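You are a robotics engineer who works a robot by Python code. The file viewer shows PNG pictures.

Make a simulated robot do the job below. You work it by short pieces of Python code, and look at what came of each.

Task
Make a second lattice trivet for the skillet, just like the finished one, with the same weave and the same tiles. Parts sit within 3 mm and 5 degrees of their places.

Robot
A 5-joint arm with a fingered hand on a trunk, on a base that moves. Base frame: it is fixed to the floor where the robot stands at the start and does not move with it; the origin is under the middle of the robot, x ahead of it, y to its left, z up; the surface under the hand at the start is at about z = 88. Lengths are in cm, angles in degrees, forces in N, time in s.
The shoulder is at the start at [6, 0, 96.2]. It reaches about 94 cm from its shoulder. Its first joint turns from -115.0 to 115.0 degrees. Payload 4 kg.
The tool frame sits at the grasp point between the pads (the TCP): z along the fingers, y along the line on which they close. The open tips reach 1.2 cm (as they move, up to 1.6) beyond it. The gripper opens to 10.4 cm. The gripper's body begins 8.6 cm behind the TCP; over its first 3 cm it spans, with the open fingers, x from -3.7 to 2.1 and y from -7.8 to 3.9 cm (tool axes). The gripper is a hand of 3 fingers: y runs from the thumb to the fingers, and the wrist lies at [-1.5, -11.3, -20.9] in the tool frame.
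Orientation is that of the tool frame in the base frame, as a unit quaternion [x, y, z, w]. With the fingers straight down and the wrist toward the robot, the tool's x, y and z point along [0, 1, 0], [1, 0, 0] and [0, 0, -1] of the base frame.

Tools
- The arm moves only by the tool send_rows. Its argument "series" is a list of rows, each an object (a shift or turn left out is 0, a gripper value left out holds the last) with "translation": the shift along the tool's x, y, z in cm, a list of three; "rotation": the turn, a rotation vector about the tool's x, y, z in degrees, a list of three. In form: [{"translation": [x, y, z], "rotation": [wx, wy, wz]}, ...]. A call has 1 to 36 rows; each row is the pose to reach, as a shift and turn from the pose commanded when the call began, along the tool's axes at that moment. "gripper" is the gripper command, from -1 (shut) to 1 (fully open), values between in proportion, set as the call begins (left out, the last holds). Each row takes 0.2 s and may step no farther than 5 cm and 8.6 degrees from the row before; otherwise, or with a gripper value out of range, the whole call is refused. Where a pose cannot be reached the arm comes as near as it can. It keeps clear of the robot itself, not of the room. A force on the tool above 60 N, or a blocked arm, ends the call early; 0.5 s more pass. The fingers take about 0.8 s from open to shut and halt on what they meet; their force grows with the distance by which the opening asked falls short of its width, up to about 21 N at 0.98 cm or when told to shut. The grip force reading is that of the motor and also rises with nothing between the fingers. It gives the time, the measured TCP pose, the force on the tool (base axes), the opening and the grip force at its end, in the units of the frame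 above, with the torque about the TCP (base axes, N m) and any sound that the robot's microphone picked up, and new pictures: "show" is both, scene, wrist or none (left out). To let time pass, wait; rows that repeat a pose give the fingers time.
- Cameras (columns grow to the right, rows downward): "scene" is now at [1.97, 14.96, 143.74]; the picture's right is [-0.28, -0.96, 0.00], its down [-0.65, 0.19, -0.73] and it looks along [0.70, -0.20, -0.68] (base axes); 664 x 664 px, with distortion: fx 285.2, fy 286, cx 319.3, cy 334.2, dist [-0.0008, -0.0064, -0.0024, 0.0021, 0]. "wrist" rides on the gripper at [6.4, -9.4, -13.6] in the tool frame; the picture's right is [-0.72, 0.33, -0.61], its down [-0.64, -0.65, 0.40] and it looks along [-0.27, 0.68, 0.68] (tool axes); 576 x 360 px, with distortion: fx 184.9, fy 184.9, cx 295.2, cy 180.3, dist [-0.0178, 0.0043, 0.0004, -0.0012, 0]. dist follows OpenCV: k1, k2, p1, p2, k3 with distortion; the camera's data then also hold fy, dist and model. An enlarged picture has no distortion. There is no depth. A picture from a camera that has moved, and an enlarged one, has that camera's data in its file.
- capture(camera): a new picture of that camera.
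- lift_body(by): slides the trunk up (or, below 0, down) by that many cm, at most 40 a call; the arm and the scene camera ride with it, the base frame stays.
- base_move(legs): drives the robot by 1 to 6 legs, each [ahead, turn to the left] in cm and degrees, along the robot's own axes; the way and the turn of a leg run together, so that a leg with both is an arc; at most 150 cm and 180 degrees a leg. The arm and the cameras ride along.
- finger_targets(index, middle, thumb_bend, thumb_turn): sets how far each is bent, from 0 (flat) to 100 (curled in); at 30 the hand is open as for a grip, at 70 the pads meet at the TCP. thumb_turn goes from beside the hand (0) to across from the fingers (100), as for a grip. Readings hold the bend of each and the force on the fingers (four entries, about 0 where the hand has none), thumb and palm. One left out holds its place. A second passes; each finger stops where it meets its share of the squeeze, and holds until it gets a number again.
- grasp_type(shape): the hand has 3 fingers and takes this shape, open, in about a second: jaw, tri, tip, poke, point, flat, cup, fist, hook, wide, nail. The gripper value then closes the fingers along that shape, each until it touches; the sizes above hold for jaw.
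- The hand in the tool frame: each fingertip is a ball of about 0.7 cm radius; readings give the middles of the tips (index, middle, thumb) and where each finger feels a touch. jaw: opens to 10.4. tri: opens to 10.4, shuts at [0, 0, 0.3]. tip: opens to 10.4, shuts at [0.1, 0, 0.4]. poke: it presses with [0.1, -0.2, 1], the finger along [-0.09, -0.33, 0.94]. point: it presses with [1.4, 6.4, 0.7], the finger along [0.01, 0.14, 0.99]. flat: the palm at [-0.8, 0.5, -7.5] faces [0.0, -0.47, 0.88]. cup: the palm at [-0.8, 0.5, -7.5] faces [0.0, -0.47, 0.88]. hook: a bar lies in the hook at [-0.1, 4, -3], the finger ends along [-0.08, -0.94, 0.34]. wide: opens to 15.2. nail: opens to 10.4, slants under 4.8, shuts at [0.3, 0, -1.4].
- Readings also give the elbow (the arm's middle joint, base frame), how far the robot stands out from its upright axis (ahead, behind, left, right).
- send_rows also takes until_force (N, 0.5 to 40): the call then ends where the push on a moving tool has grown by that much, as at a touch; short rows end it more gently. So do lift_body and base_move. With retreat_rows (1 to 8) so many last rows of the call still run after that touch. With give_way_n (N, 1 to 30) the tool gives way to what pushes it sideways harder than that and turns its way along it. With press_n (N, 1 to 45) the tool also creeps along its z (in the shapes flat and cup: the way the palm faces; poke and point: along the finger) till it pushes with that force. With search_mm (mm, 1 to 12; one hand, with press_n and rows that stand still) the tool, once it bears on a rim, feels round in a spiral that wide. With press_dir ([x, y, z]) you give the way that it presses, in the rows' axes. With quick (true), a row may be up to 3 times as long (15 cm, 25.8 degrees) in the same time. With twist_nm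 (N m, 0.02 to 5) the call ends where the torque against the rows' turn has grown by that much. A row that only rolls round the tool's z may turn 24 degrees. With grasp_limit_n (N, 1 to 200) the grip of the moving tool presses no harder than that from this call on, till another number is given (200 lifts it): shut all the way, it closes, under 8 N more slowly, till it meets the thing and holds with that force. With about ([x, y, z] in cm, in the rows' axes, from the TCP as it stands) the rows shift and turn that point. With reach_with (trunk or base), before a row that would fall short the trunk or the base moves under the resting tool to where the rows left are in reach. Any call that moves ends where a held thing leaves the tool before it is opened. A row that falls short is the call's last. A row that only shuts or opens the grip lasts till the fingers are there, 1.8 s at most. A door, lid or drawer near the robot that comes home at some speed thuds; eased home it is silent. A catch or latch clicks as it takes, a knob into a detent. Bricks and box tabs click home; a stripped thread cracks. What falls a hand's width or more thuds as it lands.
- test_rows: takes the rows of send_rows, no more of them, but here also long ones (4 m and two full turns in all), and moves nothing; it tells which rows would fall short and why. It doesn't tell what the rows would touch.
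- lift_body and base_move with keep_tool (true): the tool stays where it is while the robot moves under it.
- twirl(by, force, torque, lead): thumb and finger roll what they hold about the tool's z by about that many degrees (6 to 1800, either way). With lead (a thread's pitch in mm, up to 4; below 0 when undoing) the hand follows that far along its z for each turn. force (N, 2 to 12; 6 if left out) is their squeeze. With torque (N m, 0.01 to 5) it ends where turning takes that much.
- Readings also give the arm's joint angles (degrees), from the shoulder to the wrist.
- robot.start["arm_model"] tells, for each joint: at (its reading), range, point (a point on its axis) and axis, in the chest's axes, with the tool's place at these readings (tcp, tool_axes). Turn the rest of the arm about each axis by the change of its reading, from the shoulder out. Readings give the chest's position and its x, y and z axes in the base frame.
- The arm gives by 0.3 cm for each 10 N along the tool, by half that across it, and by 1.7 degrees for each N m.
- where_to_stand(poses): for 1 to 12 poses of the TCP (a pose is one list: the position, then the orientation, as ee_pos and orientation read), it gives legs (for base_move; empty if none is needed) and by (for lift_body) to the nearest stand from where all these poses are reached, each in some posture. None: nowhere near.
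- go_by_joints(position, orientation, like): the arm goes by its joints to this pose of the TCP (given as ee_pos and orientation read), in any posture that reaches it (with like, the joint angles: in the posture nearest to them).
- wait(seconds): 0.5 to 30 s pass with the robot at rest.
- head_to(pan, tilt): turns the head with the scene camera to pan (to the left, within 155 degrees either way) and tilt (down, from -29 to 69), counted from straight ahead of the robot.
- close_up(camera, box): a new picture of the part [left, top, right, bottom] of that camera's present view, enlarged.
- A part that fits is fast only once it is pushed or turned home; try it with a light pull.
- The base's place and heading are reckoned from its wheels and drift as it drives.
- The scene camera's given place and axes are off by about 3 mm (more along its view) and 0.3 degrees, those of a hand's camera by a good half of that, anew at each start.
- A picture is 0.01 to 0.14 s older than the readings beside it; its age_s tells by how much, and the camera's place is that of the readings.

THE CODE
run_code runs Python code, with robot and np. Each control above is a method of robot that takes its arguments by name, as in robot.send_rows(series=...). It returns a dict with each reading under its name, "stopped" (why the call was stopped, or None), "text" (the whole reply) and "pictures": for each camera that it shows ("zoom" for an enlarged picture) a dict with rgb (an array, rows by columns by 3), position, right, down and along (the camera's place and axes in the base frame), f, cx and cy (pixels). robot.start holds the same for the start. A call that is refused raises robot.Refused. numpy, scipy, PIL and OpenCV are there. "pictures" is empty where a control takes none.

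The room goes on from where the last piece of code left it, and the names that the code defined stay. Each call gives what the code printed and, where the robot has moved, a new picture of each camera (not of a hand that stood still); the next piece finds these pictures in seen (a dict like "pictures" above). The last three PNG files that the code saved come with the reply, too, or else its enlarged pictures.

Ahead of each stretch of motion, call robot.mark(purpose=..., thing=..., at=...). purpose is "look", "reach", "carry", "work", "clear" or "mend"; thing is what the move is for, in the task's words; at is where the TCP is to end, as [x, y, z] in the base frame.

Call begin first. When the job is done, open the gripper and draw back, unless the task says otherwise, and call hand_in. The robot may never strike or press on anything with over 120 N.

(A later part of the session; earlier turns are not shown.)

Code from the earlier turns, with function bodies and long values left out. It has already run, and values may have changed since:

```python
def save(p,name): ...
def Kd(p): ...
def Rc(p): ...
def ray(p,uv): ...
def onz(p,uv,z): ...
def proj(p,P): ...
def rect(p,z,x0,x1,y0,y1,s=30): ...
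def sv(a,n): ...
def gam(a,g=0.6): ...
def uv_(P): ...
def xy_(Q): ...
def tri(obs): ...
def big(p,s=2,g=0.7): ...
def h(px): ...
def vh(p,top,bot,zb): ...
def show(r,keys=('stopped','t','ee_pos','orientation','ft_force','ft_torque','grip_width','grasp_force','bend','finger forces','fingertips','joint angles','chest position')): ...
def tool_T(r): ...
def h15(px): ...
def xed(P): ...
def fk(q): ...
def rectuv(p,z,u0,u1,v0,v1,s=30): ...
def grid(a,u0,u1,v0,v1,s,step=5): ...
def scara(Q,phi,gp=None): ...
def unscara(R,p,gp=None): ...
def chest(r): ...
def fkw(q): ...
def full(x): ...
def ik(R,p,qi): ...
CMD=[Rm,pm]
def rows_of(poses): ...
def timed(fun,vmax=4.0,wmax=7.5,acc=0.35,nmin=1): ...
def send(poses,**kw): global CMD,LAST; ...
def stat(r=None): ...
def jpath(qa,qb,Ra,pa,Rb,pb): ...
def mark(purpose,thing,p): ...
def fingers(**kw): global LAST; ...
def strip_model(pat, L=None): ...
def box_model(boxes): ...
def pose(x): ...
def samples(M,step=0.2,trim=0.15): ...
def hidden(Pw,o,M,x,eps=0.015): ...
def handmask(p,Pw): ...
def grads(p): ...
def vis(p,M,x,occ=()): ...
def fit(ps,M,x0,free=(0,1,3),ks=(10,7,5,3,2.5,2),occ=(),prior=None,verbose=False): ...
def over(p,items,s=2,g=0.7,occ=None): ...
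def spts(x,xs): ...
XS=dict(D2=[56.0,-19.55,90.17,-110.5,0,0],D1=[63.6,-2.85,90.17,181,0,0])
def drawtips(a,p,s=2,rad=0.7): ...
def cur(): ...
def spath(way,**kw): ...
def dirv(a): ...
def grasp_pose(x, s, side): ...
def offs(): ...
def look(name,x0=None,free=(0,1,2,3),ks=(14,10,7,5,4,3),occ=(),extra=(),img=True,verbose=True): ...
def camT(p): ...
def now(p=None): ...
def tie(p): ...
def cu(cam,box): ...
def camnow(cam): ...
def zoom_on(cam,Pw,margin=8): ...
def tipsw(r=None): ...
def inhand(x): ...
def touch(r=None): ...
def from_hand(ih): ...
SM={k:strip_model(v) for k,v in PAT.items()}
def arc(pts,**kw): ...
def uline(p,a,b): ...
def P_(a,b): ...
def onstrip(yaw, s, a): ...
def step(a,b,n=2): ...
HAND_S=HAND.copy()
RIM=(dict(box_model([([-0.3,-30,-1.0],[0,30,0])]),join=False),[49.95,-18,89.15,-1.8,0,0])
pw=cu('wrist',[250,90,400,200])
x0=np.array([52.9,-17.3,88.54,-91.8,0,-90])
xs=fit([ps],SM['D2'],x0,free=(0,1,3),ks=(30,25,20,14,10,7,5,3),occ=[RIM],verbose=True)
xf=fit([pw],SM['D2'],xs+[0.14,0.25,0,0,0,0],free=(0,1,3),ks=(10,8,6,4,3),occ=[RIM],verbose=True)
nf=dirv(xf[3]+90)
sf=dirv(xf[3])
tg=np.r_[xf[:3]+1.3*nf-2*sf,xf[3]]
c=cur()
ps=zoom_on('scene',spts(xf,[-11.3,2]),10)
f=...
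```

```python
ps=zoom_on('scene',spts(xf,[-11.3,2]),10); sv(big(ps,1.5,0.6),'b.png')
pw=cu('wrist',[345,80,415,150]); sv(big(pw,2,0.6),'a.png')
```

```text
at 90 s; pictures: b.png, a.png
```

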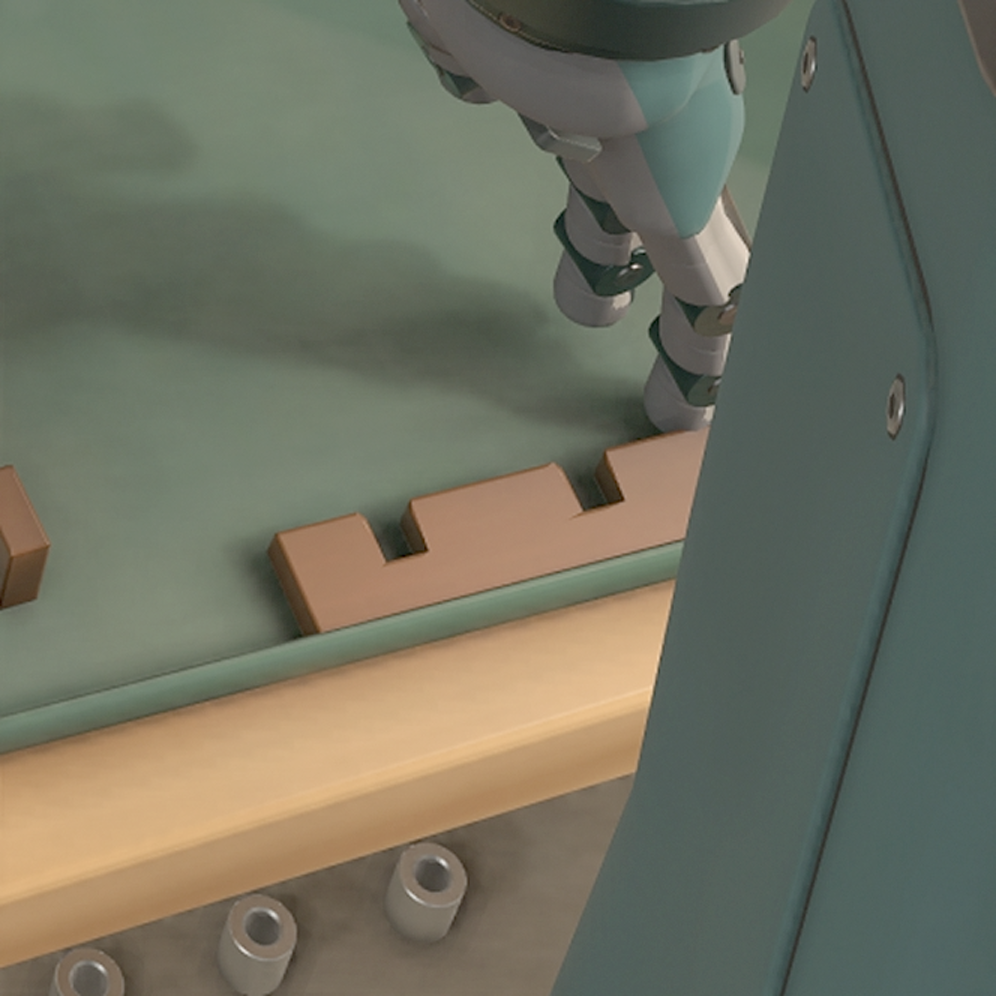

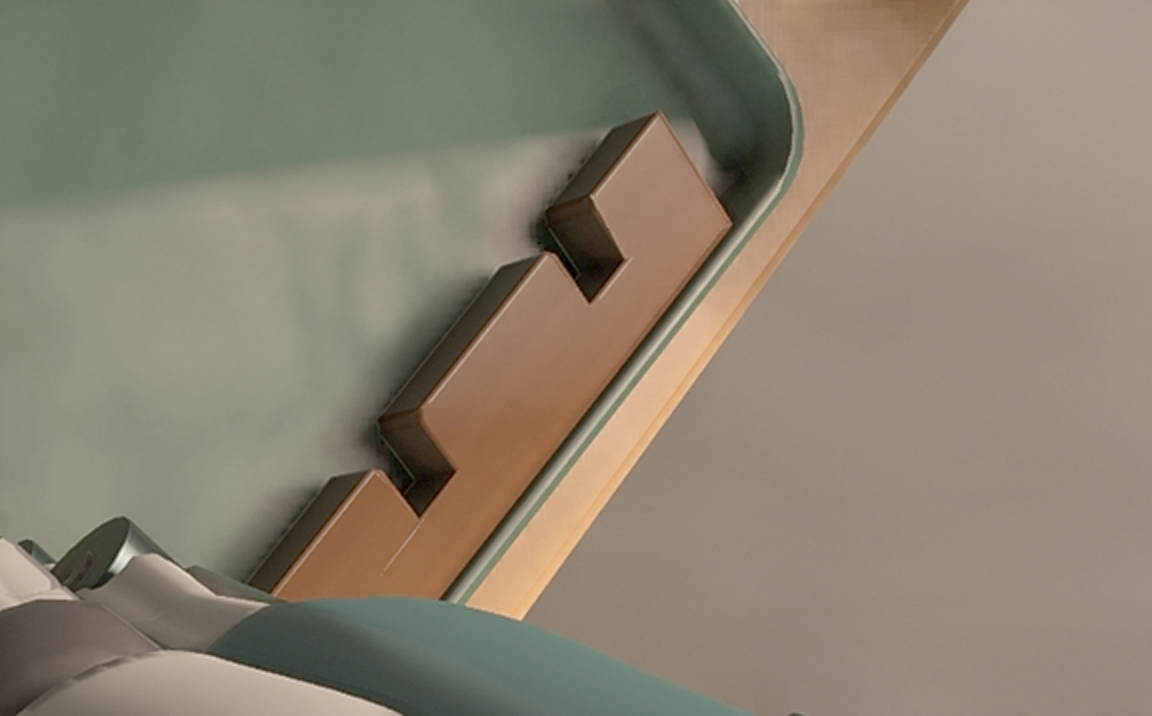

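```python
c0=cur(); pts=[(0.12,0.25),(0.24,0.68),(0.48,1.05),(0.82,1.32),(1.2,1.46),(1.5,1.5)]
mark('mend','fallen dark strip',CMD[1]-1.5*xy_(nf)+[0,0,1.5])
send([scara(c0[:3]-a*nf+[0,0,b],c0[3]) for a,b in pts]); stat(); print(touch())
ps=zoom_on('scene',spts(xf,[-11.3,2]),10); sv(big(ps,1.5,0.6),'b.png')
pw=cu('wrist',[345,70,425,150]); sv(big(pw,2,0.6),'a.png')
```

```text
t 92.1 grip [ 51.   -15.36  90.48] phi -91.58 tilt [ 0.86 -0.61] cmd [ 50.95 -15.26  90.25] -91.98 F [2.0, 0.6, 7.3] q [31.3, 10.4, 0.0, 136.5, 0.0, 32.0, 60.0] chest z 114.06
  bend [1.0, 0.0, 70.0, 0.0] ff [0.0, 8.1, 0.0, 0.0, 0.0, 0.1] tips [[1.28, 9.13, 3.84], [-1.46, 9.71, 4.86], [4.07, 7.26, -0.39]]
[None, [-1.45, 9.82, 5.25], None]
at 92 s; pictures: scene, wrist, b.png, a.png
```

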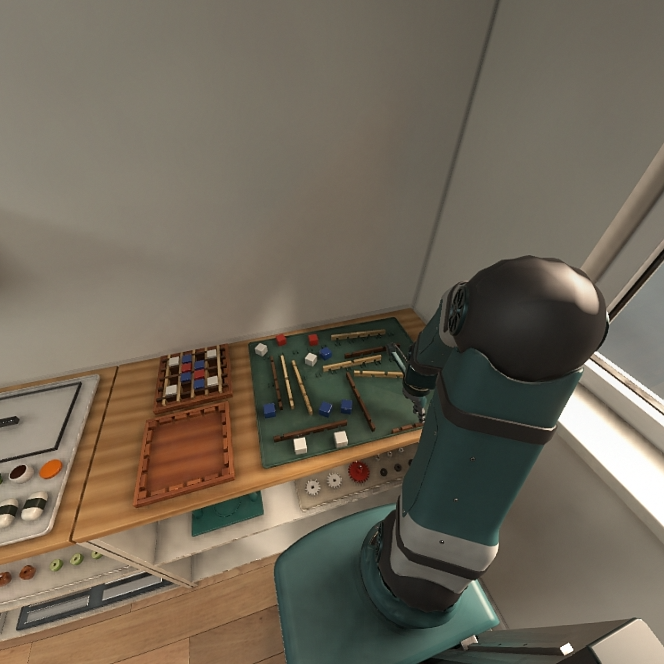

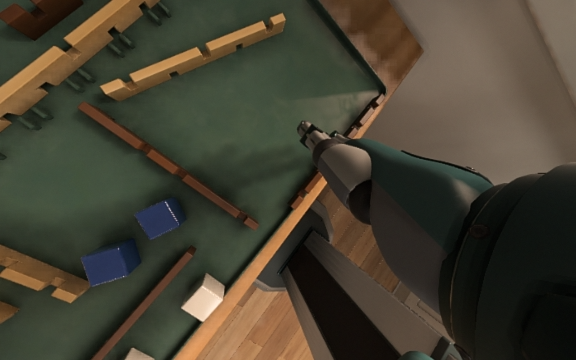

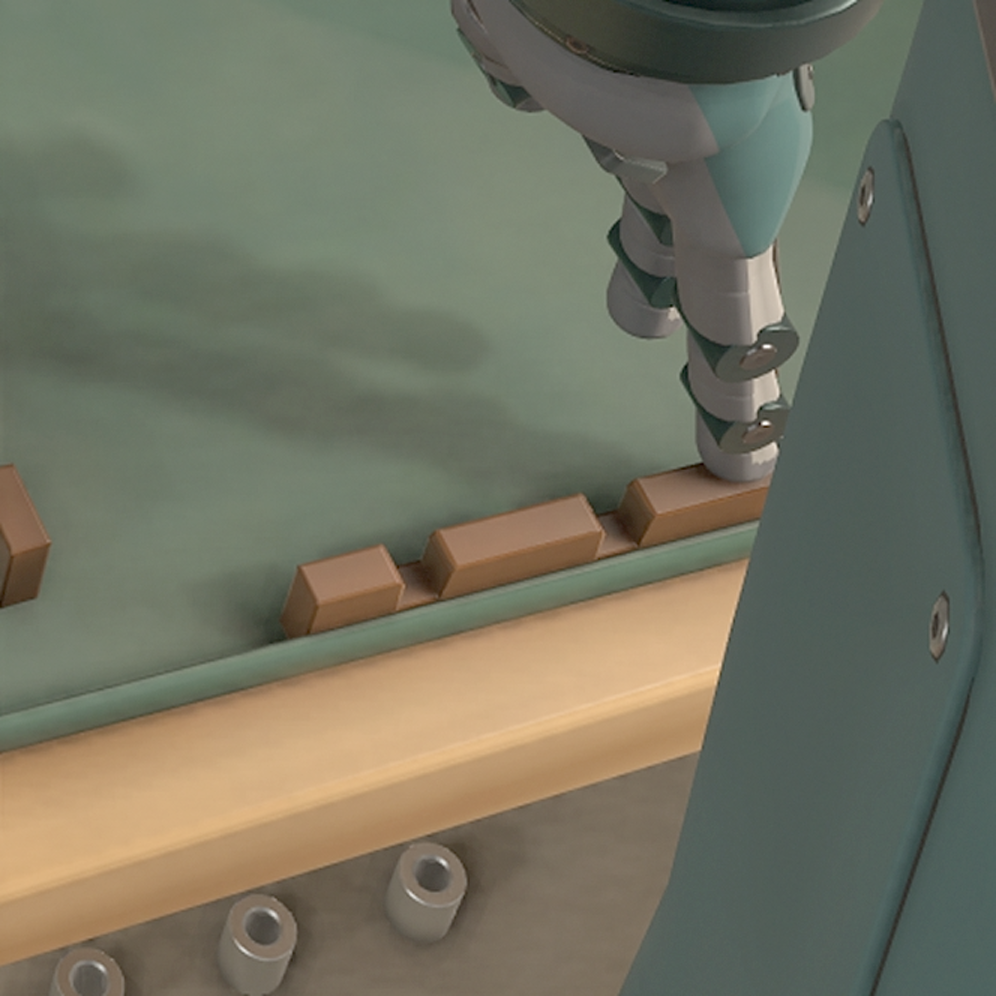

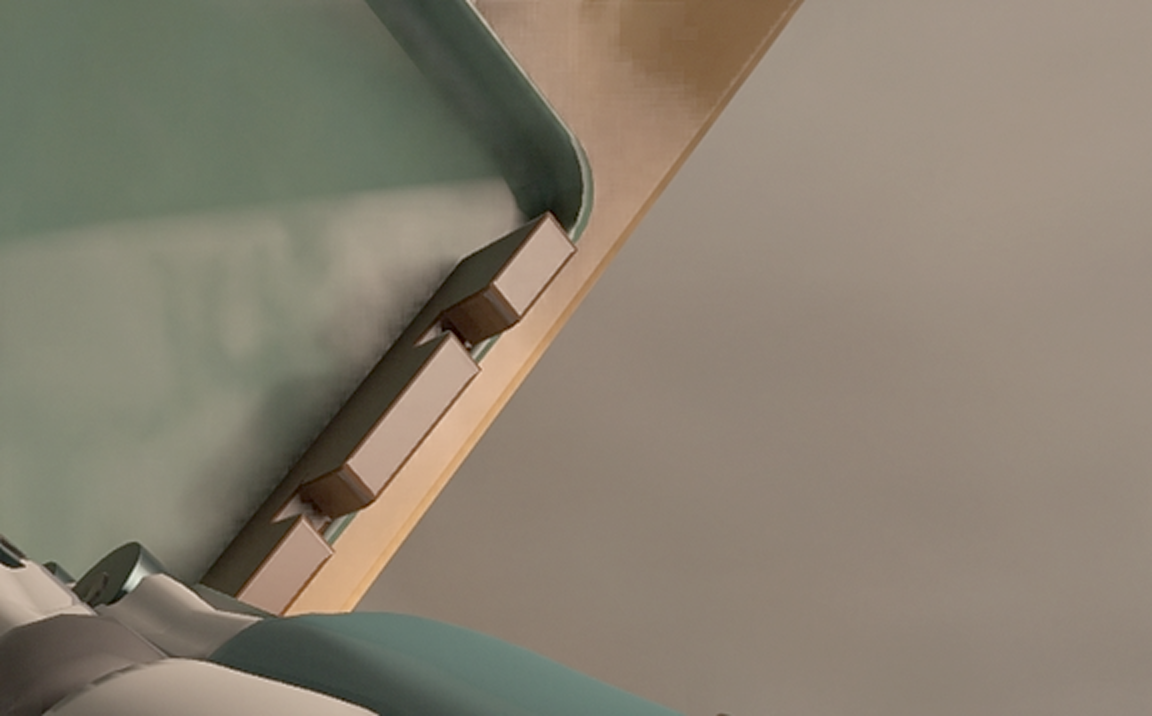

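```python
c=cur(); mark('clear','dark strip with five top notches',CMD[1]+[0,0,2.5])
send(spath([c,c+[0,0,2.5,0]],vmax=0.8,acc=0.3)); stat()
x0=np.array([50.2,-18.0,90.14,-91.8,0,0])
ps=zoom_on('scene',spts(x0,[-11.3,2]),10)
xs=fit([ps],SM['D2'],x0,free=(0,1,3),ks=(30,25,20,14,10,7,5,3),occ=[RIM],verbose=True)
sv(over(ps,[(SM['D2'],xs)],1.5,g=0.6),'b.png')
```

```text
t 93.8 grip [ 50.87 -15.28  92.84] phi -92.27 tilt [ 0.33 -0.17] cmd [ 50.95 -15.26  92.75] -91.98 F [0.9, 0.2, -0.2] q [31.4, 7.2, 0.0, 135.3, 0.0, 37.3, 60.4] chest z 114.05
  bend [1.0, 0.0, 70.0, 0.0] ff [0.0, 0.0, 0.0, 0.1, 0.0, 0.0] tips [[1.28, 9.13, 3.84], [-1.12, 9.74, 4.79], [4.07, 7.26, -0.39]]
fit [ 50.04 -17.75  90.14 -91.75   0.     0.  ] n 318 rms 1.02
at 94 s; pictures: scene, wrist, b.png
```

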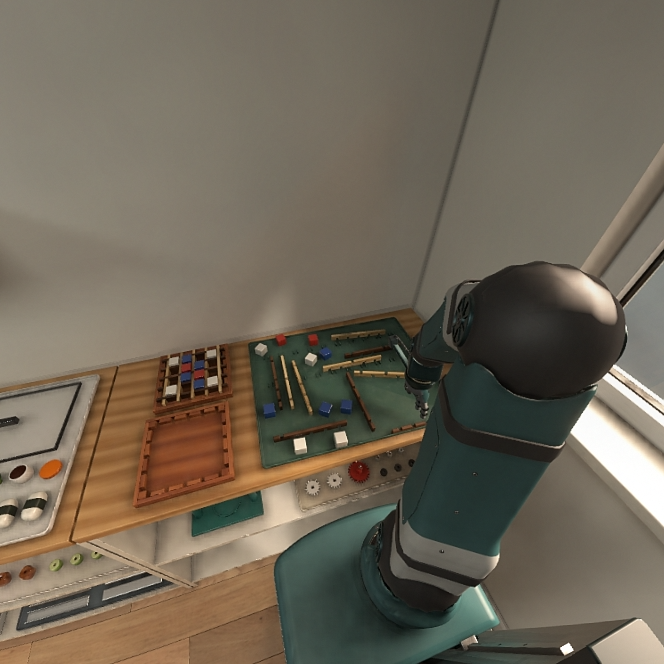

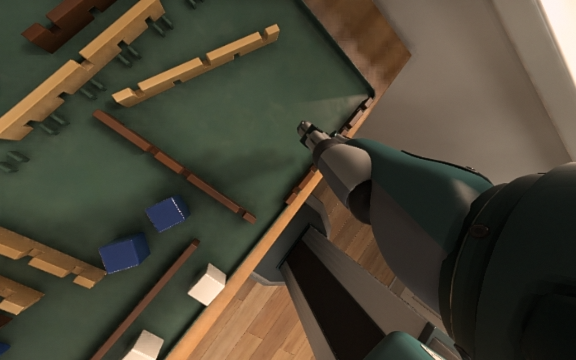

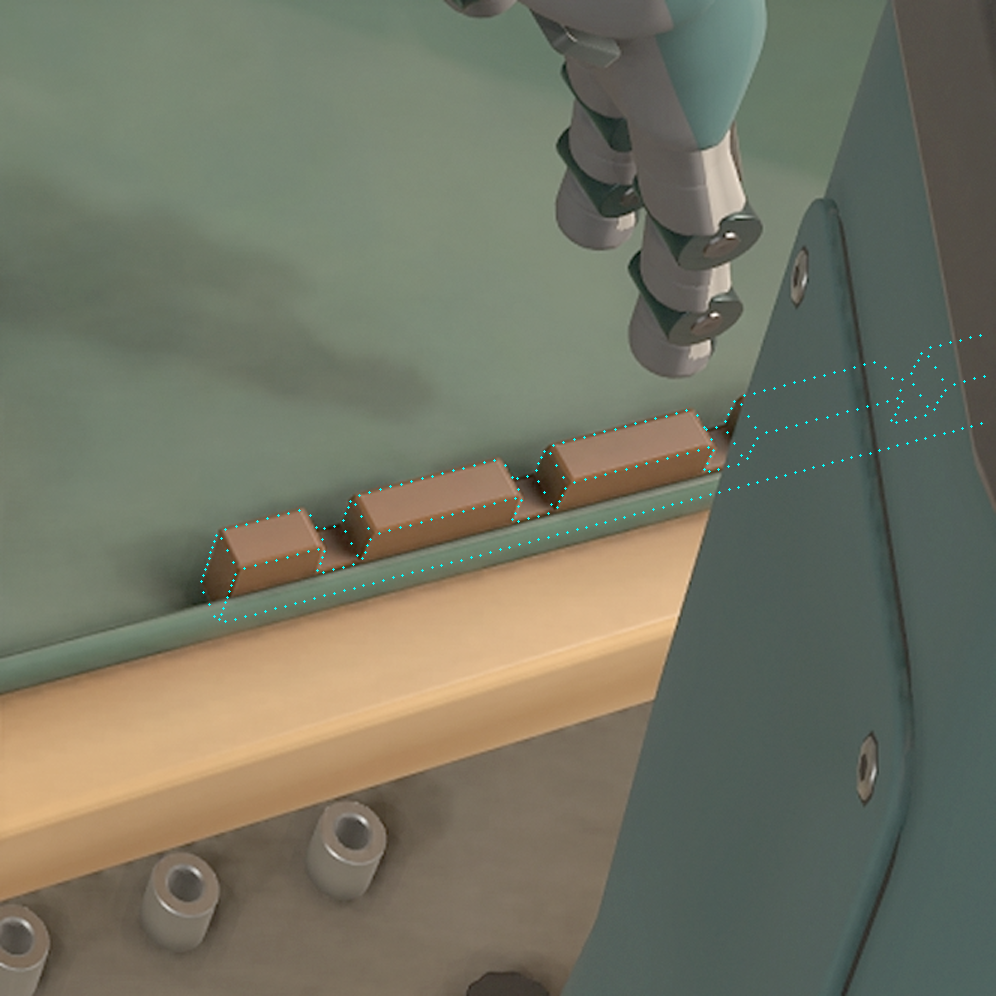

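```python
GP=np.array([-0.15,5.77,3.6]); GAM=10.0
def grasp_pose(x,s,side):
    # s: offset along model X; side=+1: index finger on the model's +Y side
    n=x[3]+90*side; ph=n-90+GAM
    return np.r_[np.array(x[:3])+s*dirv(x[3]),ph],dirv(n)
XS['D2']=np.array([50.18,-17.5,90.14,-91.75,0,0])
g,n=grasp_pose(XS['D2'],-1.4,-1); g[3]=(g[3]+180)%360-180; print(g,n)
c=cur(); print(c)
mark('reach','dark strip with five top notches',scara(g[:3],g[3])[1])
LAST=robot.grasp_type(shape='jaw')
send(spath([c,(c+g)/2+[1,0,2,0],g+[0,0,3.0,0]]))
r=fingers(index=21,middle=23); stat()
HAND=HAND_S
x,pa,pb=look('D2',occ=[RIM],img=False); print(inhand(x))
pw=cu('wrist',[240,90,400,230]); sv(drawtips(over(pw,[(SM['D2'],x)],g=0.6),pw),'a.png')
pw=cu('wrist',[285,135,345,190]); sv(drawtips(over(pw,[(SM['D2'],x)],g=0.6),pw),'b.png')
```

```text
[ 50.22 -16.1   90.14  98.25] [-1.    0.03  0.  ]
[ 52.   -11.95  94.22 -91.98]
t 102.2 grip [ 50.05 -16.12  93.22] phi 98.27 tilt [-0.08  0.08] cmd [ 50.22 -16.1   93.14] 98.25 F [0.0, -0.13, -0.11] q [41.3, 16.9, 0.0, 124.1, 0.0, 39.0, -139.9] chest z 114.05
  bend [24.0, 23.0, 23.0, 97.0] ff [0.0, 0.0, 0.1, 0.1, 0.0, 0.0] tips [[0.69, 5.47, 3.92], [-1.1, 5.56, 4.4], [-0.02, -4.81, -3.52]]
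fit [ 50.44 -17.48  90.16 -91.86   0.     0.  ] n 225 rms 0.71
(array([[ 0.18, -0.98,  0.  ],
       [-0.98, -0.18,  0.  ],
       [ 0.  ,  0.  , -1.  ]]), array([-0.17,  4.37,  6.58]))
at 102 s; pictures: scene, wrist, a.png, b.png
```

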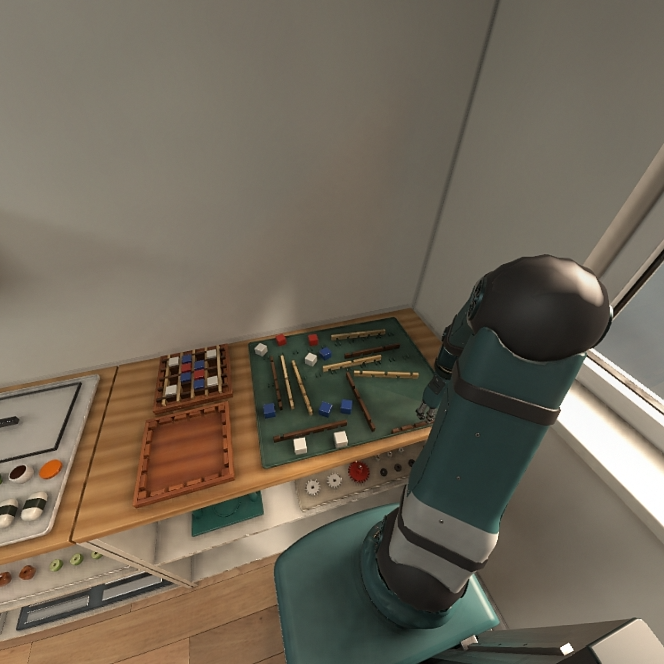

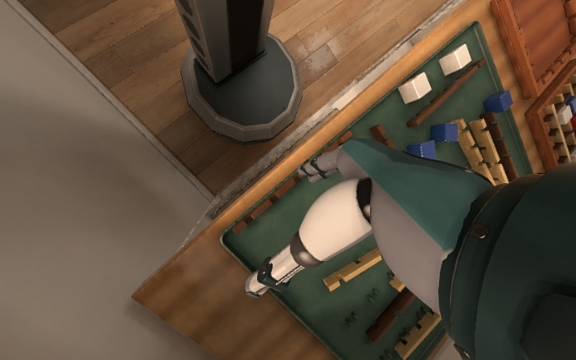

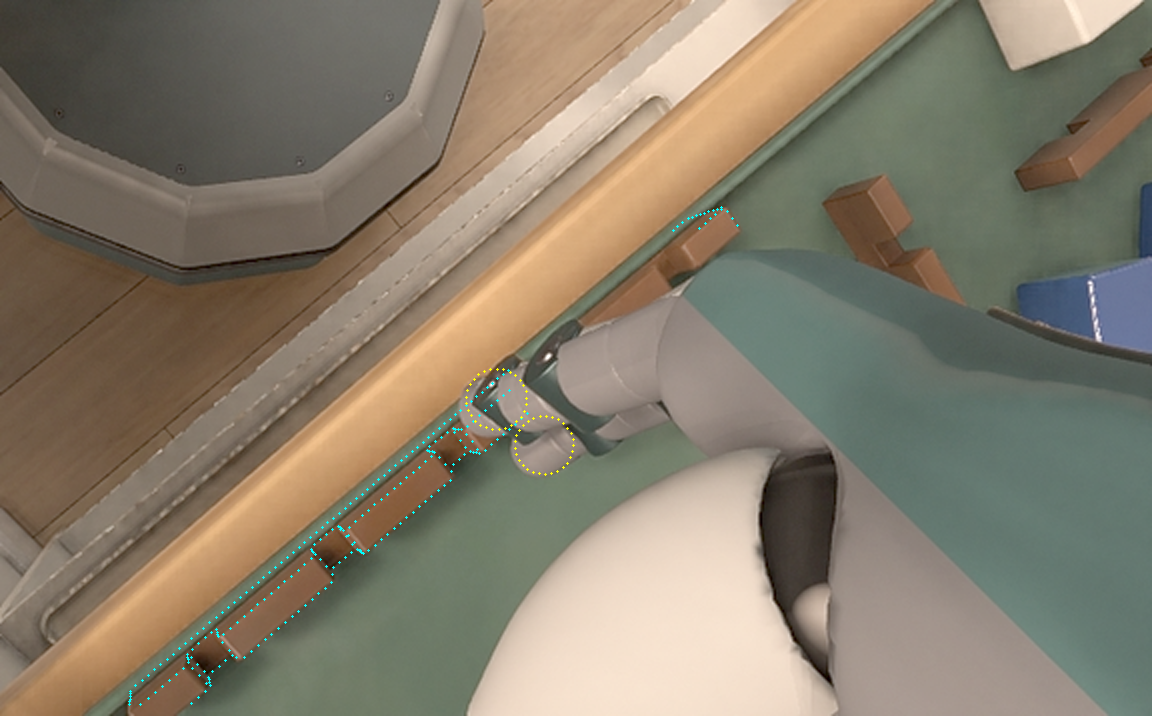

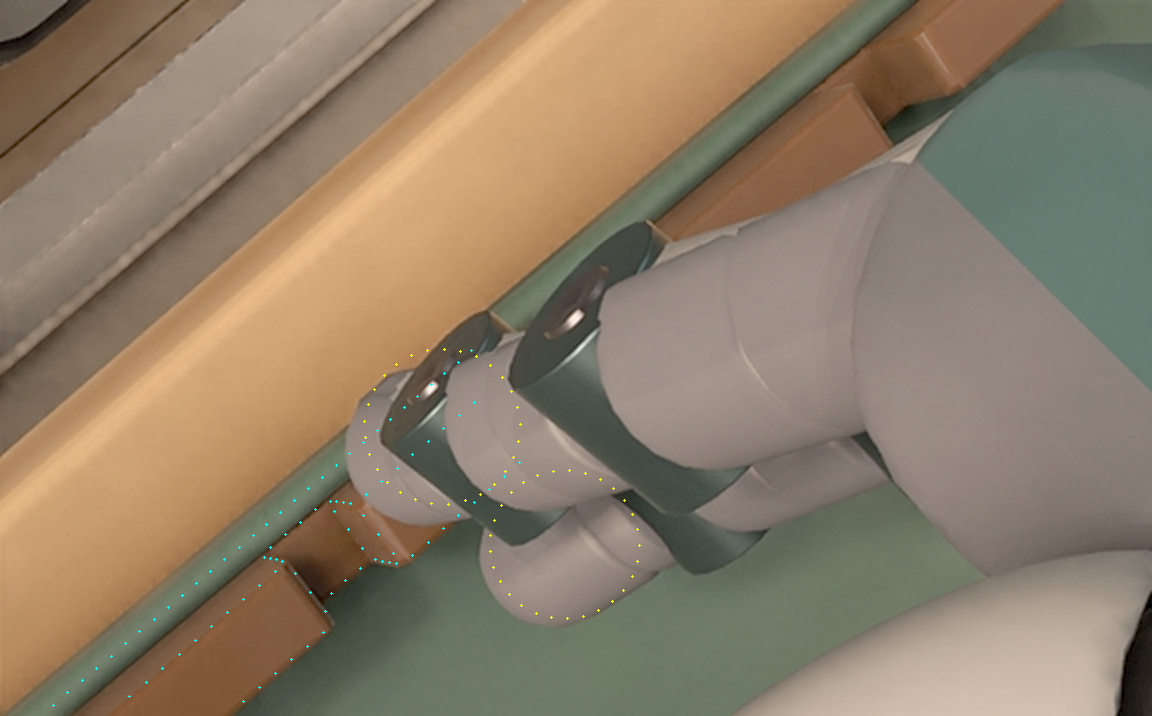

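```python
XS['D2']=x; g,n=grasp_pose(x,-1.4,-1); g[3]=(g[3]+180)%360-180; n4=np.r_[n,0]
send(spath([cur(),g-0.06*n4+[0,0,1.9,0]],vmax=0.5)); stat()
x,pa,pb=look('D2',occ=[RIM],img=False); ih=inhand(x); print(ih)
def gaps(x):
    R,t=pose(x); T=(tipsw()[:2]-t)@R; print('tips in strip frame (along, across, up)',T.round(2).tolist()); return T
T=gaps(x)
```

```text
t 103.6 grip [ 50.45 -16.21  92.18] phi 98.41 tilt [ 0.04 -0.15] cmd [ 50.55 -16.08  92.06] 98.14 F [-0.4, -0.8, 0.0] q [41.0, 18.4, 0.0, 124.0, 0.0, 37.6, -139.7] chest z 114.05
  bend [23.0, 23.0, 34.0, 97.0] ff [0.0, 0.0, 0.0, 0.0, 0.0, 0.1] tips [[0.69, 5.47, 3.92], [-1.1, 5.56, 4.4], [-0.02, -4.81, -3.52]]
fit [ 50.45 -17.49  90.05 -91.88   0.     0.  ] n 237 rms 0.89
(array([[ 0.17, -0.98,  0.  ],
       [-0.98, -0.17,  0.  ],
       [-0.  , -0.  , -1.  ]]), array([0.15, 4.39, 5.61]))
tips in strip frame (along, across, up) [[-0.97, -0.72, 1.68], [-1.37, 1.02, 1.2]]
at 104 s; pictures: scene, wrist, 223_zoom.png, 224_zoom.png
```

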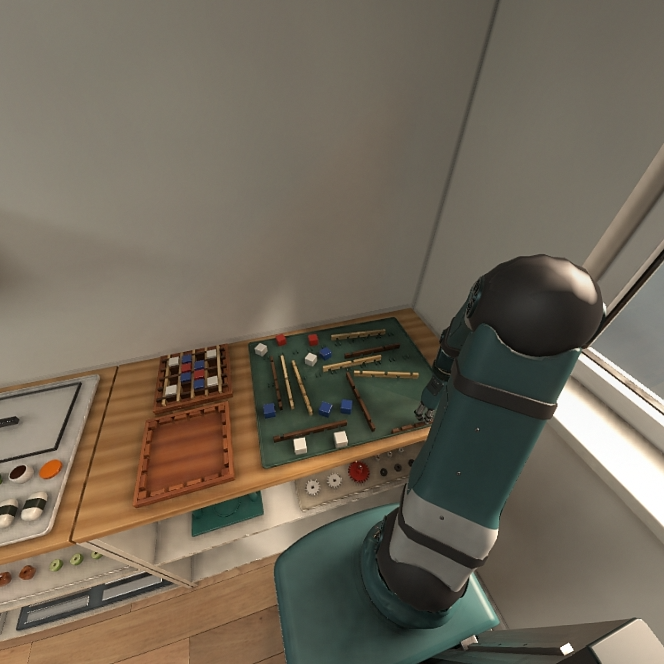

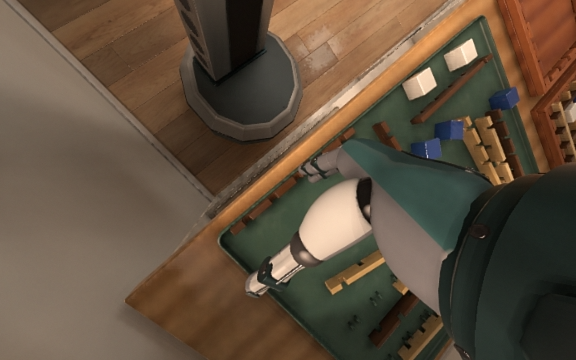

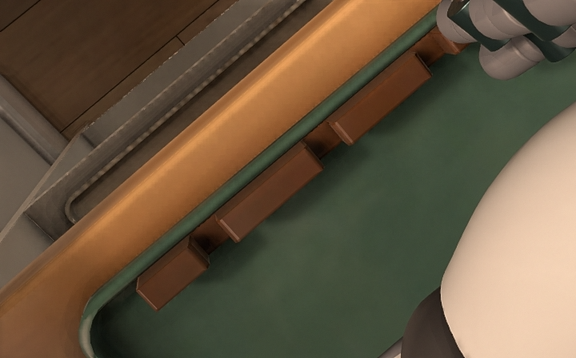

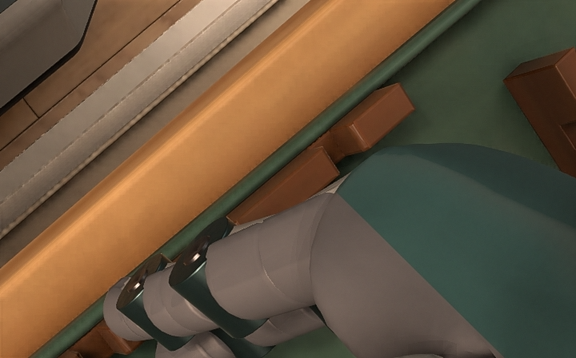

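```python
r=fingers(index=18); stat(); T=gaps(x)
def clip_target(x,s,side,depth=0.4,bias=0.05):
    global GP,GAM
    tp=xed(LAST['fingertips']); d=tp[0]-tp[1]; GAM=np.degrees(np.arctan2(d[1],d[0])); mid=(tp[0]+tp[1])/2
    nn=np.array([np.cos(np.radians(GAM)),np.sin(np.radians(GAM))])
    GP=np.r_[mid[:2]+bias*nn,tp[0][2]-depth]; print('spacing %.2f gamma %.1f'%(np.linalg.norm(d[:2]),GAM),GP)
    g,n=grasp_pose(x,s,side); c=cur(); g[3]=c[3]+(g[3]-c[3]+180)%360-180; return g
g=clip_target(x,-1.4,-1); print(g,cur())
```

```text
t 104.7 grip [ 50.45 -16.21  92.21] phi 98.30 tilt [ 0.05 -0.04] cmd [ 50.55 -16.08  92.06] 98.14 F [-0.18, -0.06, -0.13] q [41.0, 18.4, 0.0, 124.0, 0.0, 37.6, -139.7] chest z 114.05
  bend [18.0, 23.0, 34.0, 97.0] ff [0.0, 0.0, 0.1, 0.0, 0.1, 0.0] tips [[0.84, 6.44, 4.11], [-1.1, 5.56, 4.4], [-0.02, -4.81, -3.52]]
tips in strip frame (along, across, up) [[-1.9, -1.04, 1.49], [-1.37, 1.02, 1.2]]
spacing 2.13 gamma 24.4 [-0.08  6.02  3.71]
[ 50.5  -16.09  90.05 112.54] [ 50.45 -15.84  91.94  98.14]
at 105 s; pictures: scene, wrist
```

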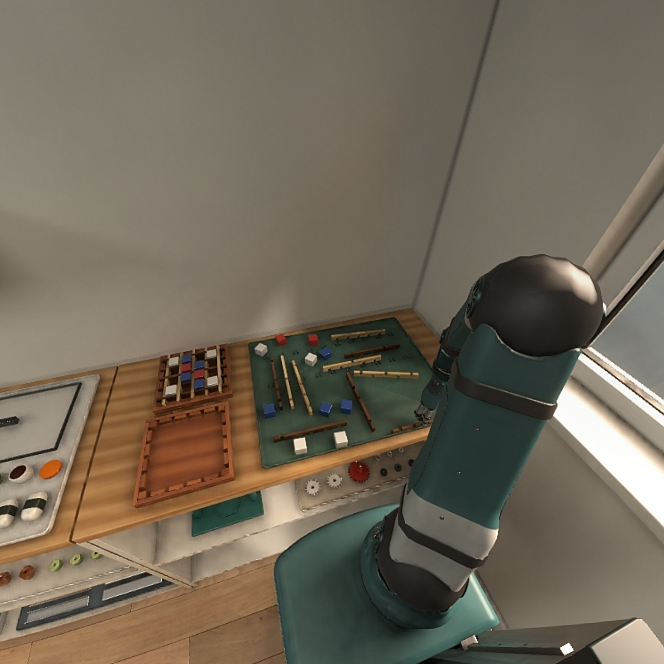

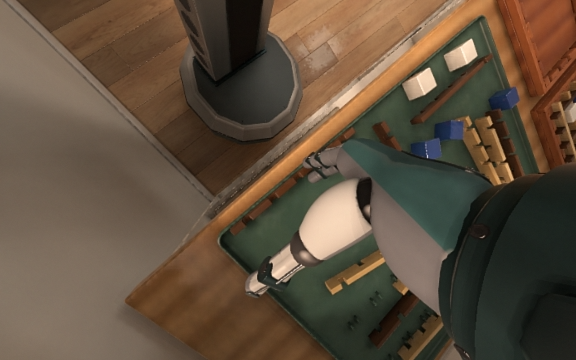

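```python
r=fingers(index=21); stat()
g=clip_target(x,-1.4,-1); print(g,cur())
mark('reach','dark strip with five top notches',scara(g[:3],g[3])[1])
send(spath([cur(),g+[0,0,1.3,0],g],vmax=0.35,acc=0.2),until_force=12); stat(); print(touch())
x,pa,pb=look('D2',occ=[RIM],free=(0,1,2,3,5),img=False); T=gaps(x)
pw=cu('wrist',[240,90,400,230]); sv(drawtips(over(pw,[(SM['D2'],x)],g=0.6),pw),'a.png')
ps=zoom_on('scene',spts(x,[-6,2]),10); sv(big(ps,1.5,0.6),'b.png')
```

```text
t 105.6 grip [ 50.35 -15.97  92.08] phi 98.30 tilt [ 0.05 -0.04] cmd [ 50.45 -15.84  91.94] 98.14 F [-0.06, -0.15, 0.08] q [41.0, 18.4, 0.0, 124.0, 0.0, 37.6, -139.7] chest z 114.05
  bend [21.0, 23.0, 34.0, 98.0] ff [0.0, 0.0, 0.0, 0.0, 0.1, 0.0] tips [[0.76, 5.87, 4.02], [-1.1, 5.56, 4.4], [-0.02, -4.81, -3.52]]
spacing 1.89 gamma 9.5 [-0.12  5.72  3.62]
[ 50.5  -16.09  90.05  97.61] [ 50.52 -16.13  92.03  98.14]
t 108.3 grip [ 50.43 -16.03  90.48] phi 97.53 tilt [-0.5   0.33] cmd [ 50.5  -16.09  90.05] 97.61 F [0.7, -0.1, 9.5] q [40.7, 20.9, 0.0, 123.9, 0.0, 35.7, -138.6] chest z 114.06
  bend [21.0, 23.0, 34.0, 97.0] ff [7.5, 9.8, 0.0, 0.0, 0.1, 0.0] tips [[0.75, 5.65, 4.05], [-1.11, 5.53, 4.38], [-0.02, -4.81, -3.52]]
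[[0.48, 5.8, 4.11], [-0.58, 6.77, 3.71], None]
fit [ 50.55 -17.67  89.73 -91.03   0.    -0.04] n 235 rms 0.68
tips in strip frame (along, across, up) [[-1.38, -0.93, -0.1], [-1.54, 0.92, -0.43]]
at 108 s; pictures: scene, wrist, a.png, b.png
```

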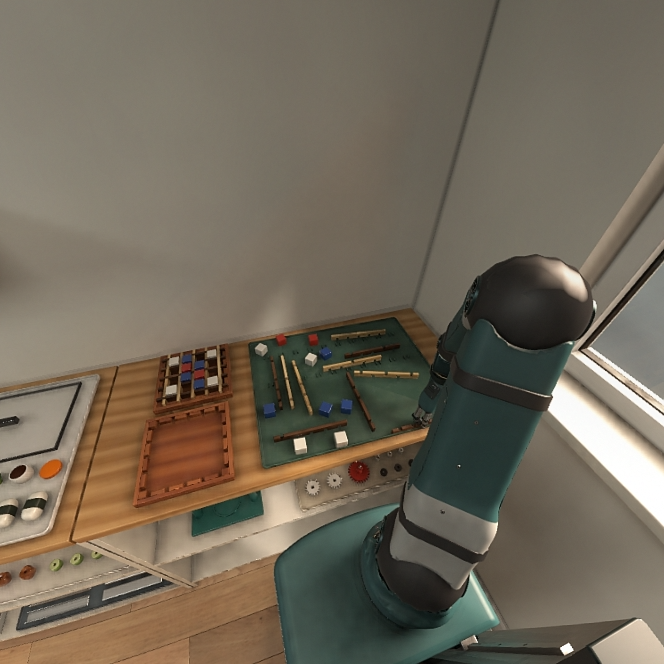

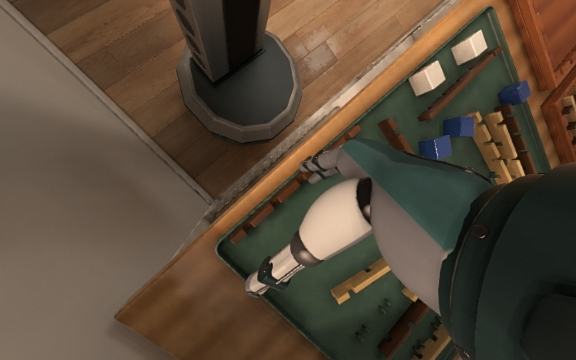

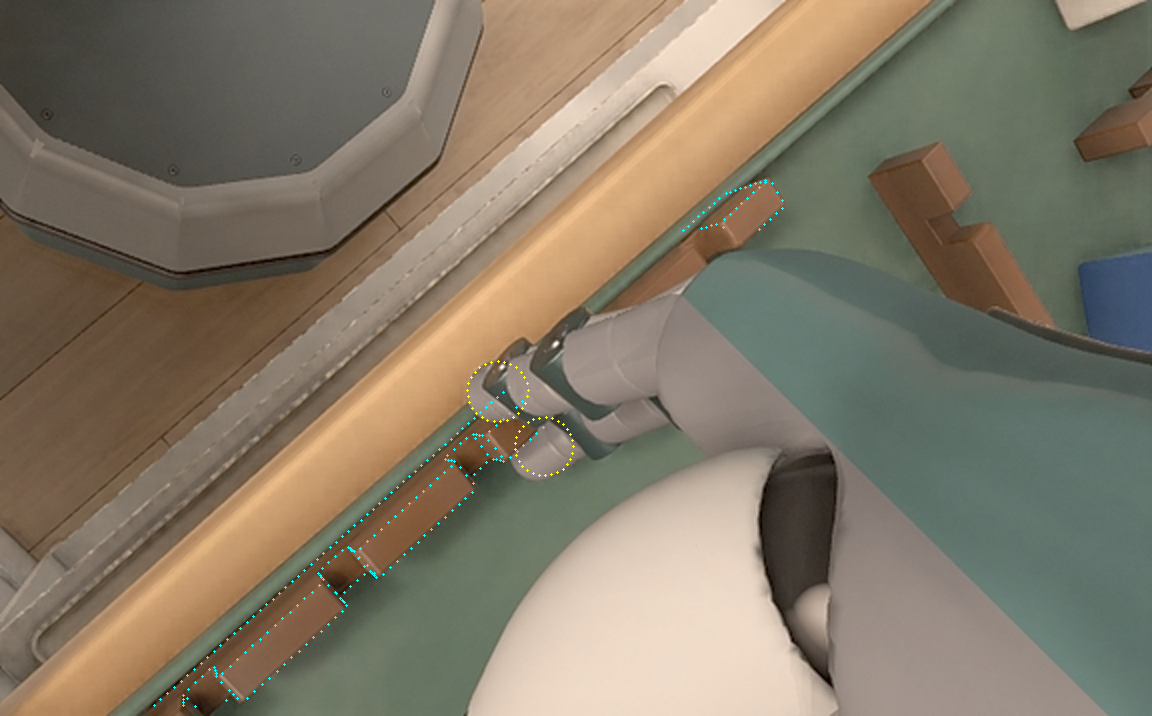

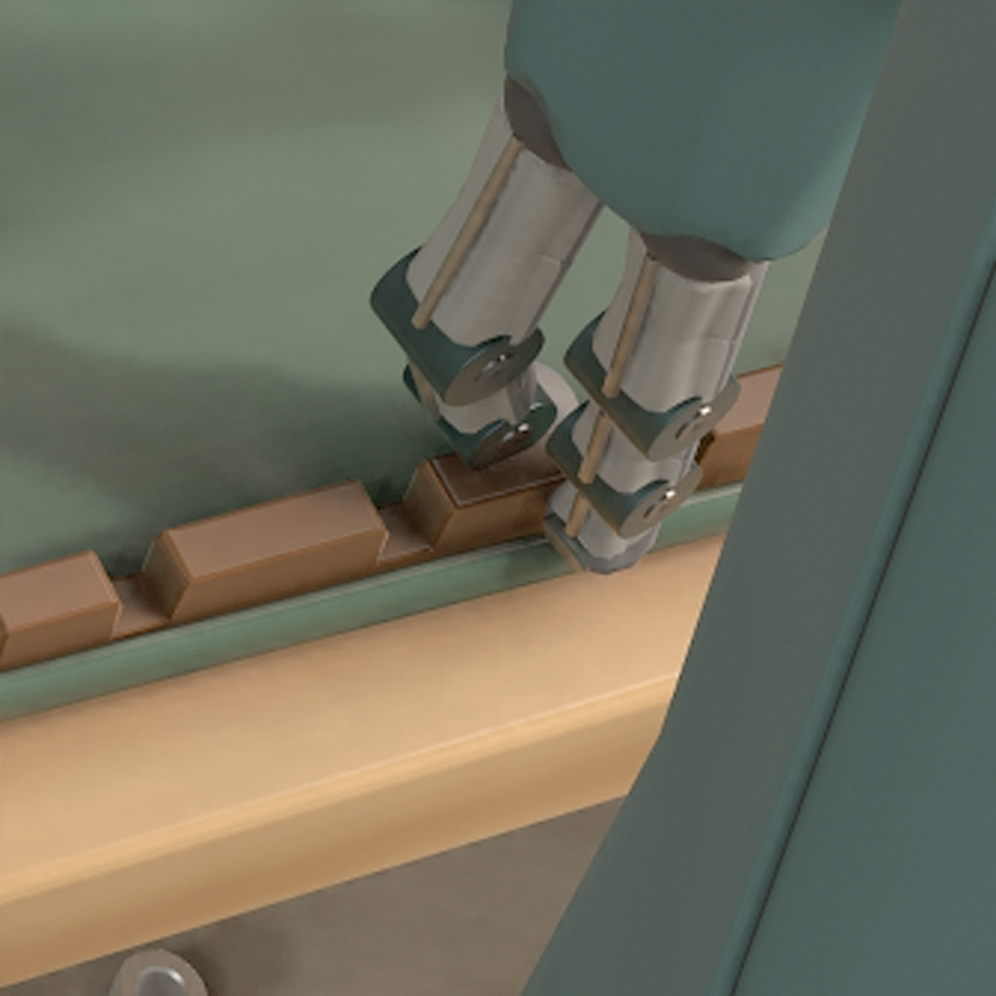

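```python
c=cur(); send(spath([c,c+[0,0,0.1,-11]],wmax=3)); stat(); print(touch())
x,pa,pb=look('D2',x,occ=[RIM],free=(0,1,2,3,5),img=False); T=gaps(x)
pw=cu('wrist',[270,120,370,200]); sv(drawtips(over(pw,[(SM['D2'],x)],g=0.6),pw),'a.png')
ps=zoom_on('scene',spts(x,[-6,2]),10); sv(big(ps,1.5,0.6),'b.png')
```

```text
t 110.2 grip [ 50.21 -16.    90.36] phi 86.88 tilt [-0.28  0.1 ] cmd [ 50.5  -16.09  90.15] 86.61 F [0.9, 1.5, 5.9] q [41.6, 20.5, 0.0, 124.5, 0.0, 35.3, -128.7] chest z 114.05
  bend [21.0, 23.0, 34.0, 98.0] ff [9.0, 2.9, 0.0, 0.1, 0.1, 0.0] tips [[0.72, 6.02, 4.06], [-1.08, 5.59, 4.44], [-0.02, -4.81, -3.52]]
[[0.39, 6.31, 4.5], [-0.61, 6.19, 3.78], None]
fit [ 50.56 -17.75  90.03 -92.21   0.    -1.15] n 245 rms 0.81
tips in strip frame (along, across, up) [[-1.97, -0.96, -0.33], [-1.51, 0.84, -0.68]]
at 111 s; pictures: scene, wrist, a.png, b.png
```

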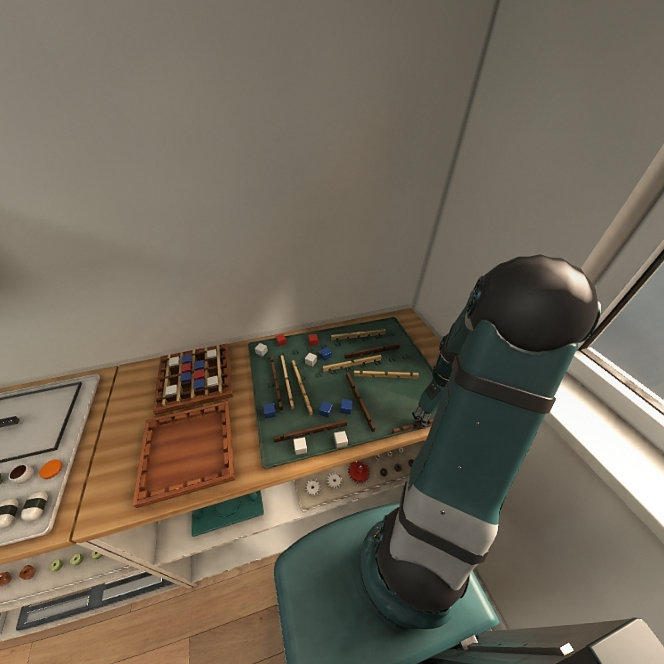

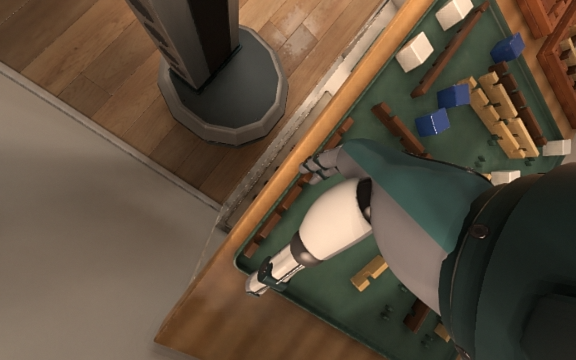

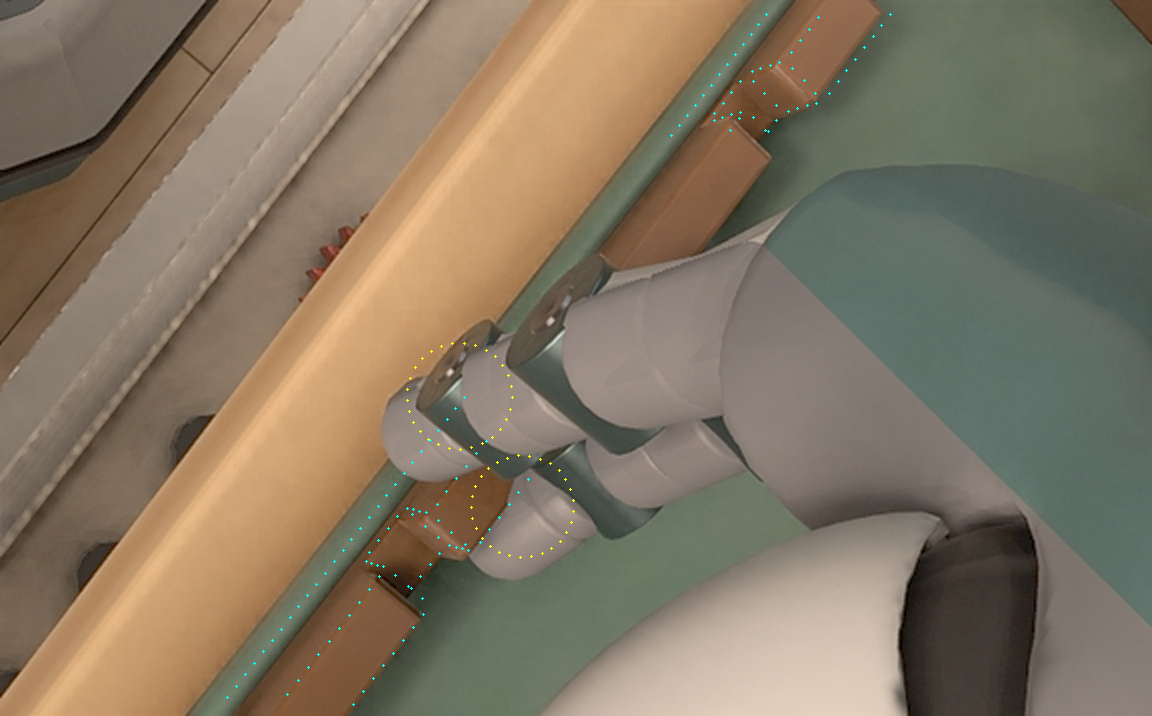

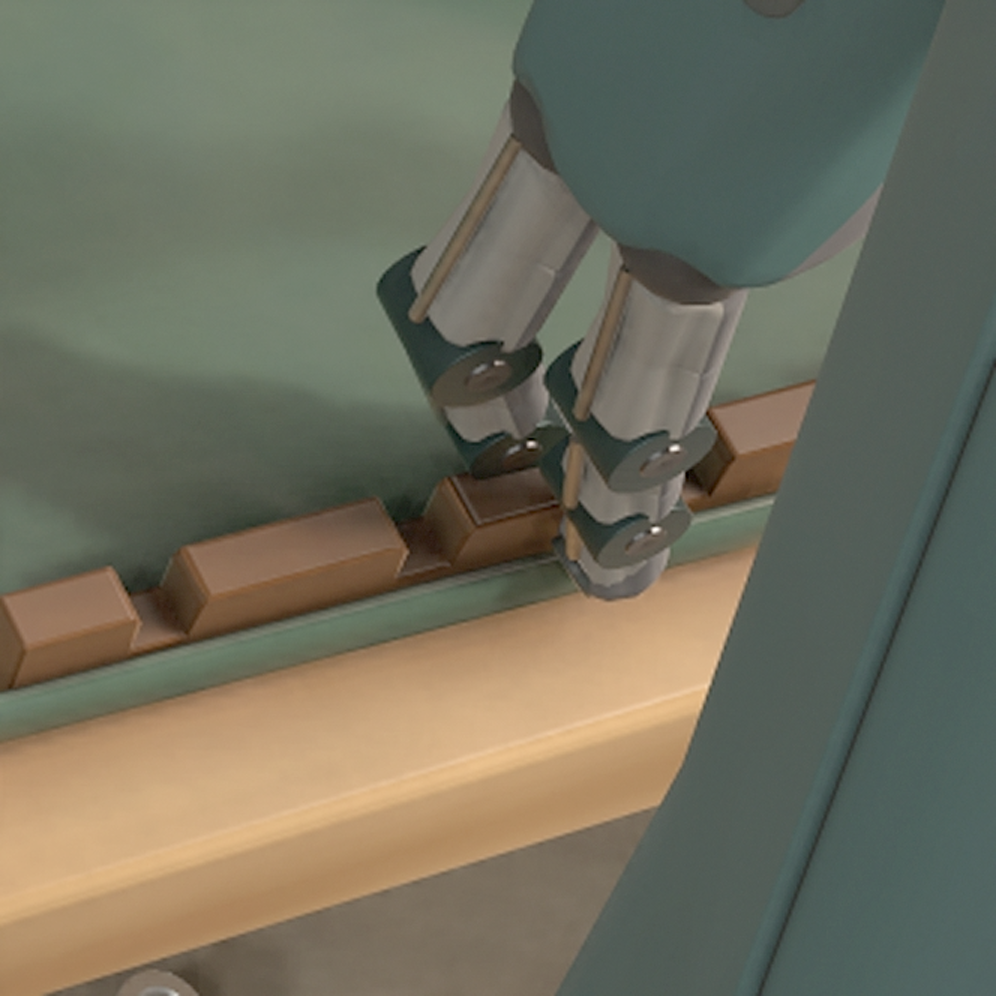

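```python
IH=inhand(x); c=cur(); mark('carry','dark strip with five top notches',CMD[1]+[0,0,0.8])
send(spath([c,c+[0,0,0.8,0]],vmax=0.3,acc=0.3)); stat(); print(touch())
x,pa,pb=look('D2',from_hand(IH),occ=[RIM],free=(0,1,2,3,4,5),img=True); T=gaps(x)
ps=zoom_on('scene',spts(x,[-11,2]),10); sv(big(ps,1.5,0.6),'c.png')
```

```text
t 112.4 grip [ 50.32 -16.12  91.  ] phi 86.74 tilt [ 0.03 -0.09] cmd [ 50.5  -16.09  90.95] 86.61 F [1.1, -0.1, -0.6] q [41.7, 19.6, 0.0, 124.6, 0.0, 35.8, -128.7] chest z 114.05
  bend [24.0, 21.0, 34.0, 97.0] ff [3.5, 4.1, 0.0, 0.1, 0.1, 0.0] tips [[0.75, 5.5, 3.93], [-1.11, 5.98, 4.53], [-0.02, -4.81, -3.52]]
[[0.2, 5.5, 3.95], [-0.5, 6.24, 4.15], None]
fit [ 50.39 -17.81  90.85 -92.49   0.9   -1.96] n 259 rms 0.76
tips in strip frame (along, across, up) [[-1.51, -0.83, -0.26], [-1.95, 1.05, -0.8]]
at 115 s; pictures: scene, wrist, a.png, b.png, c.png
```

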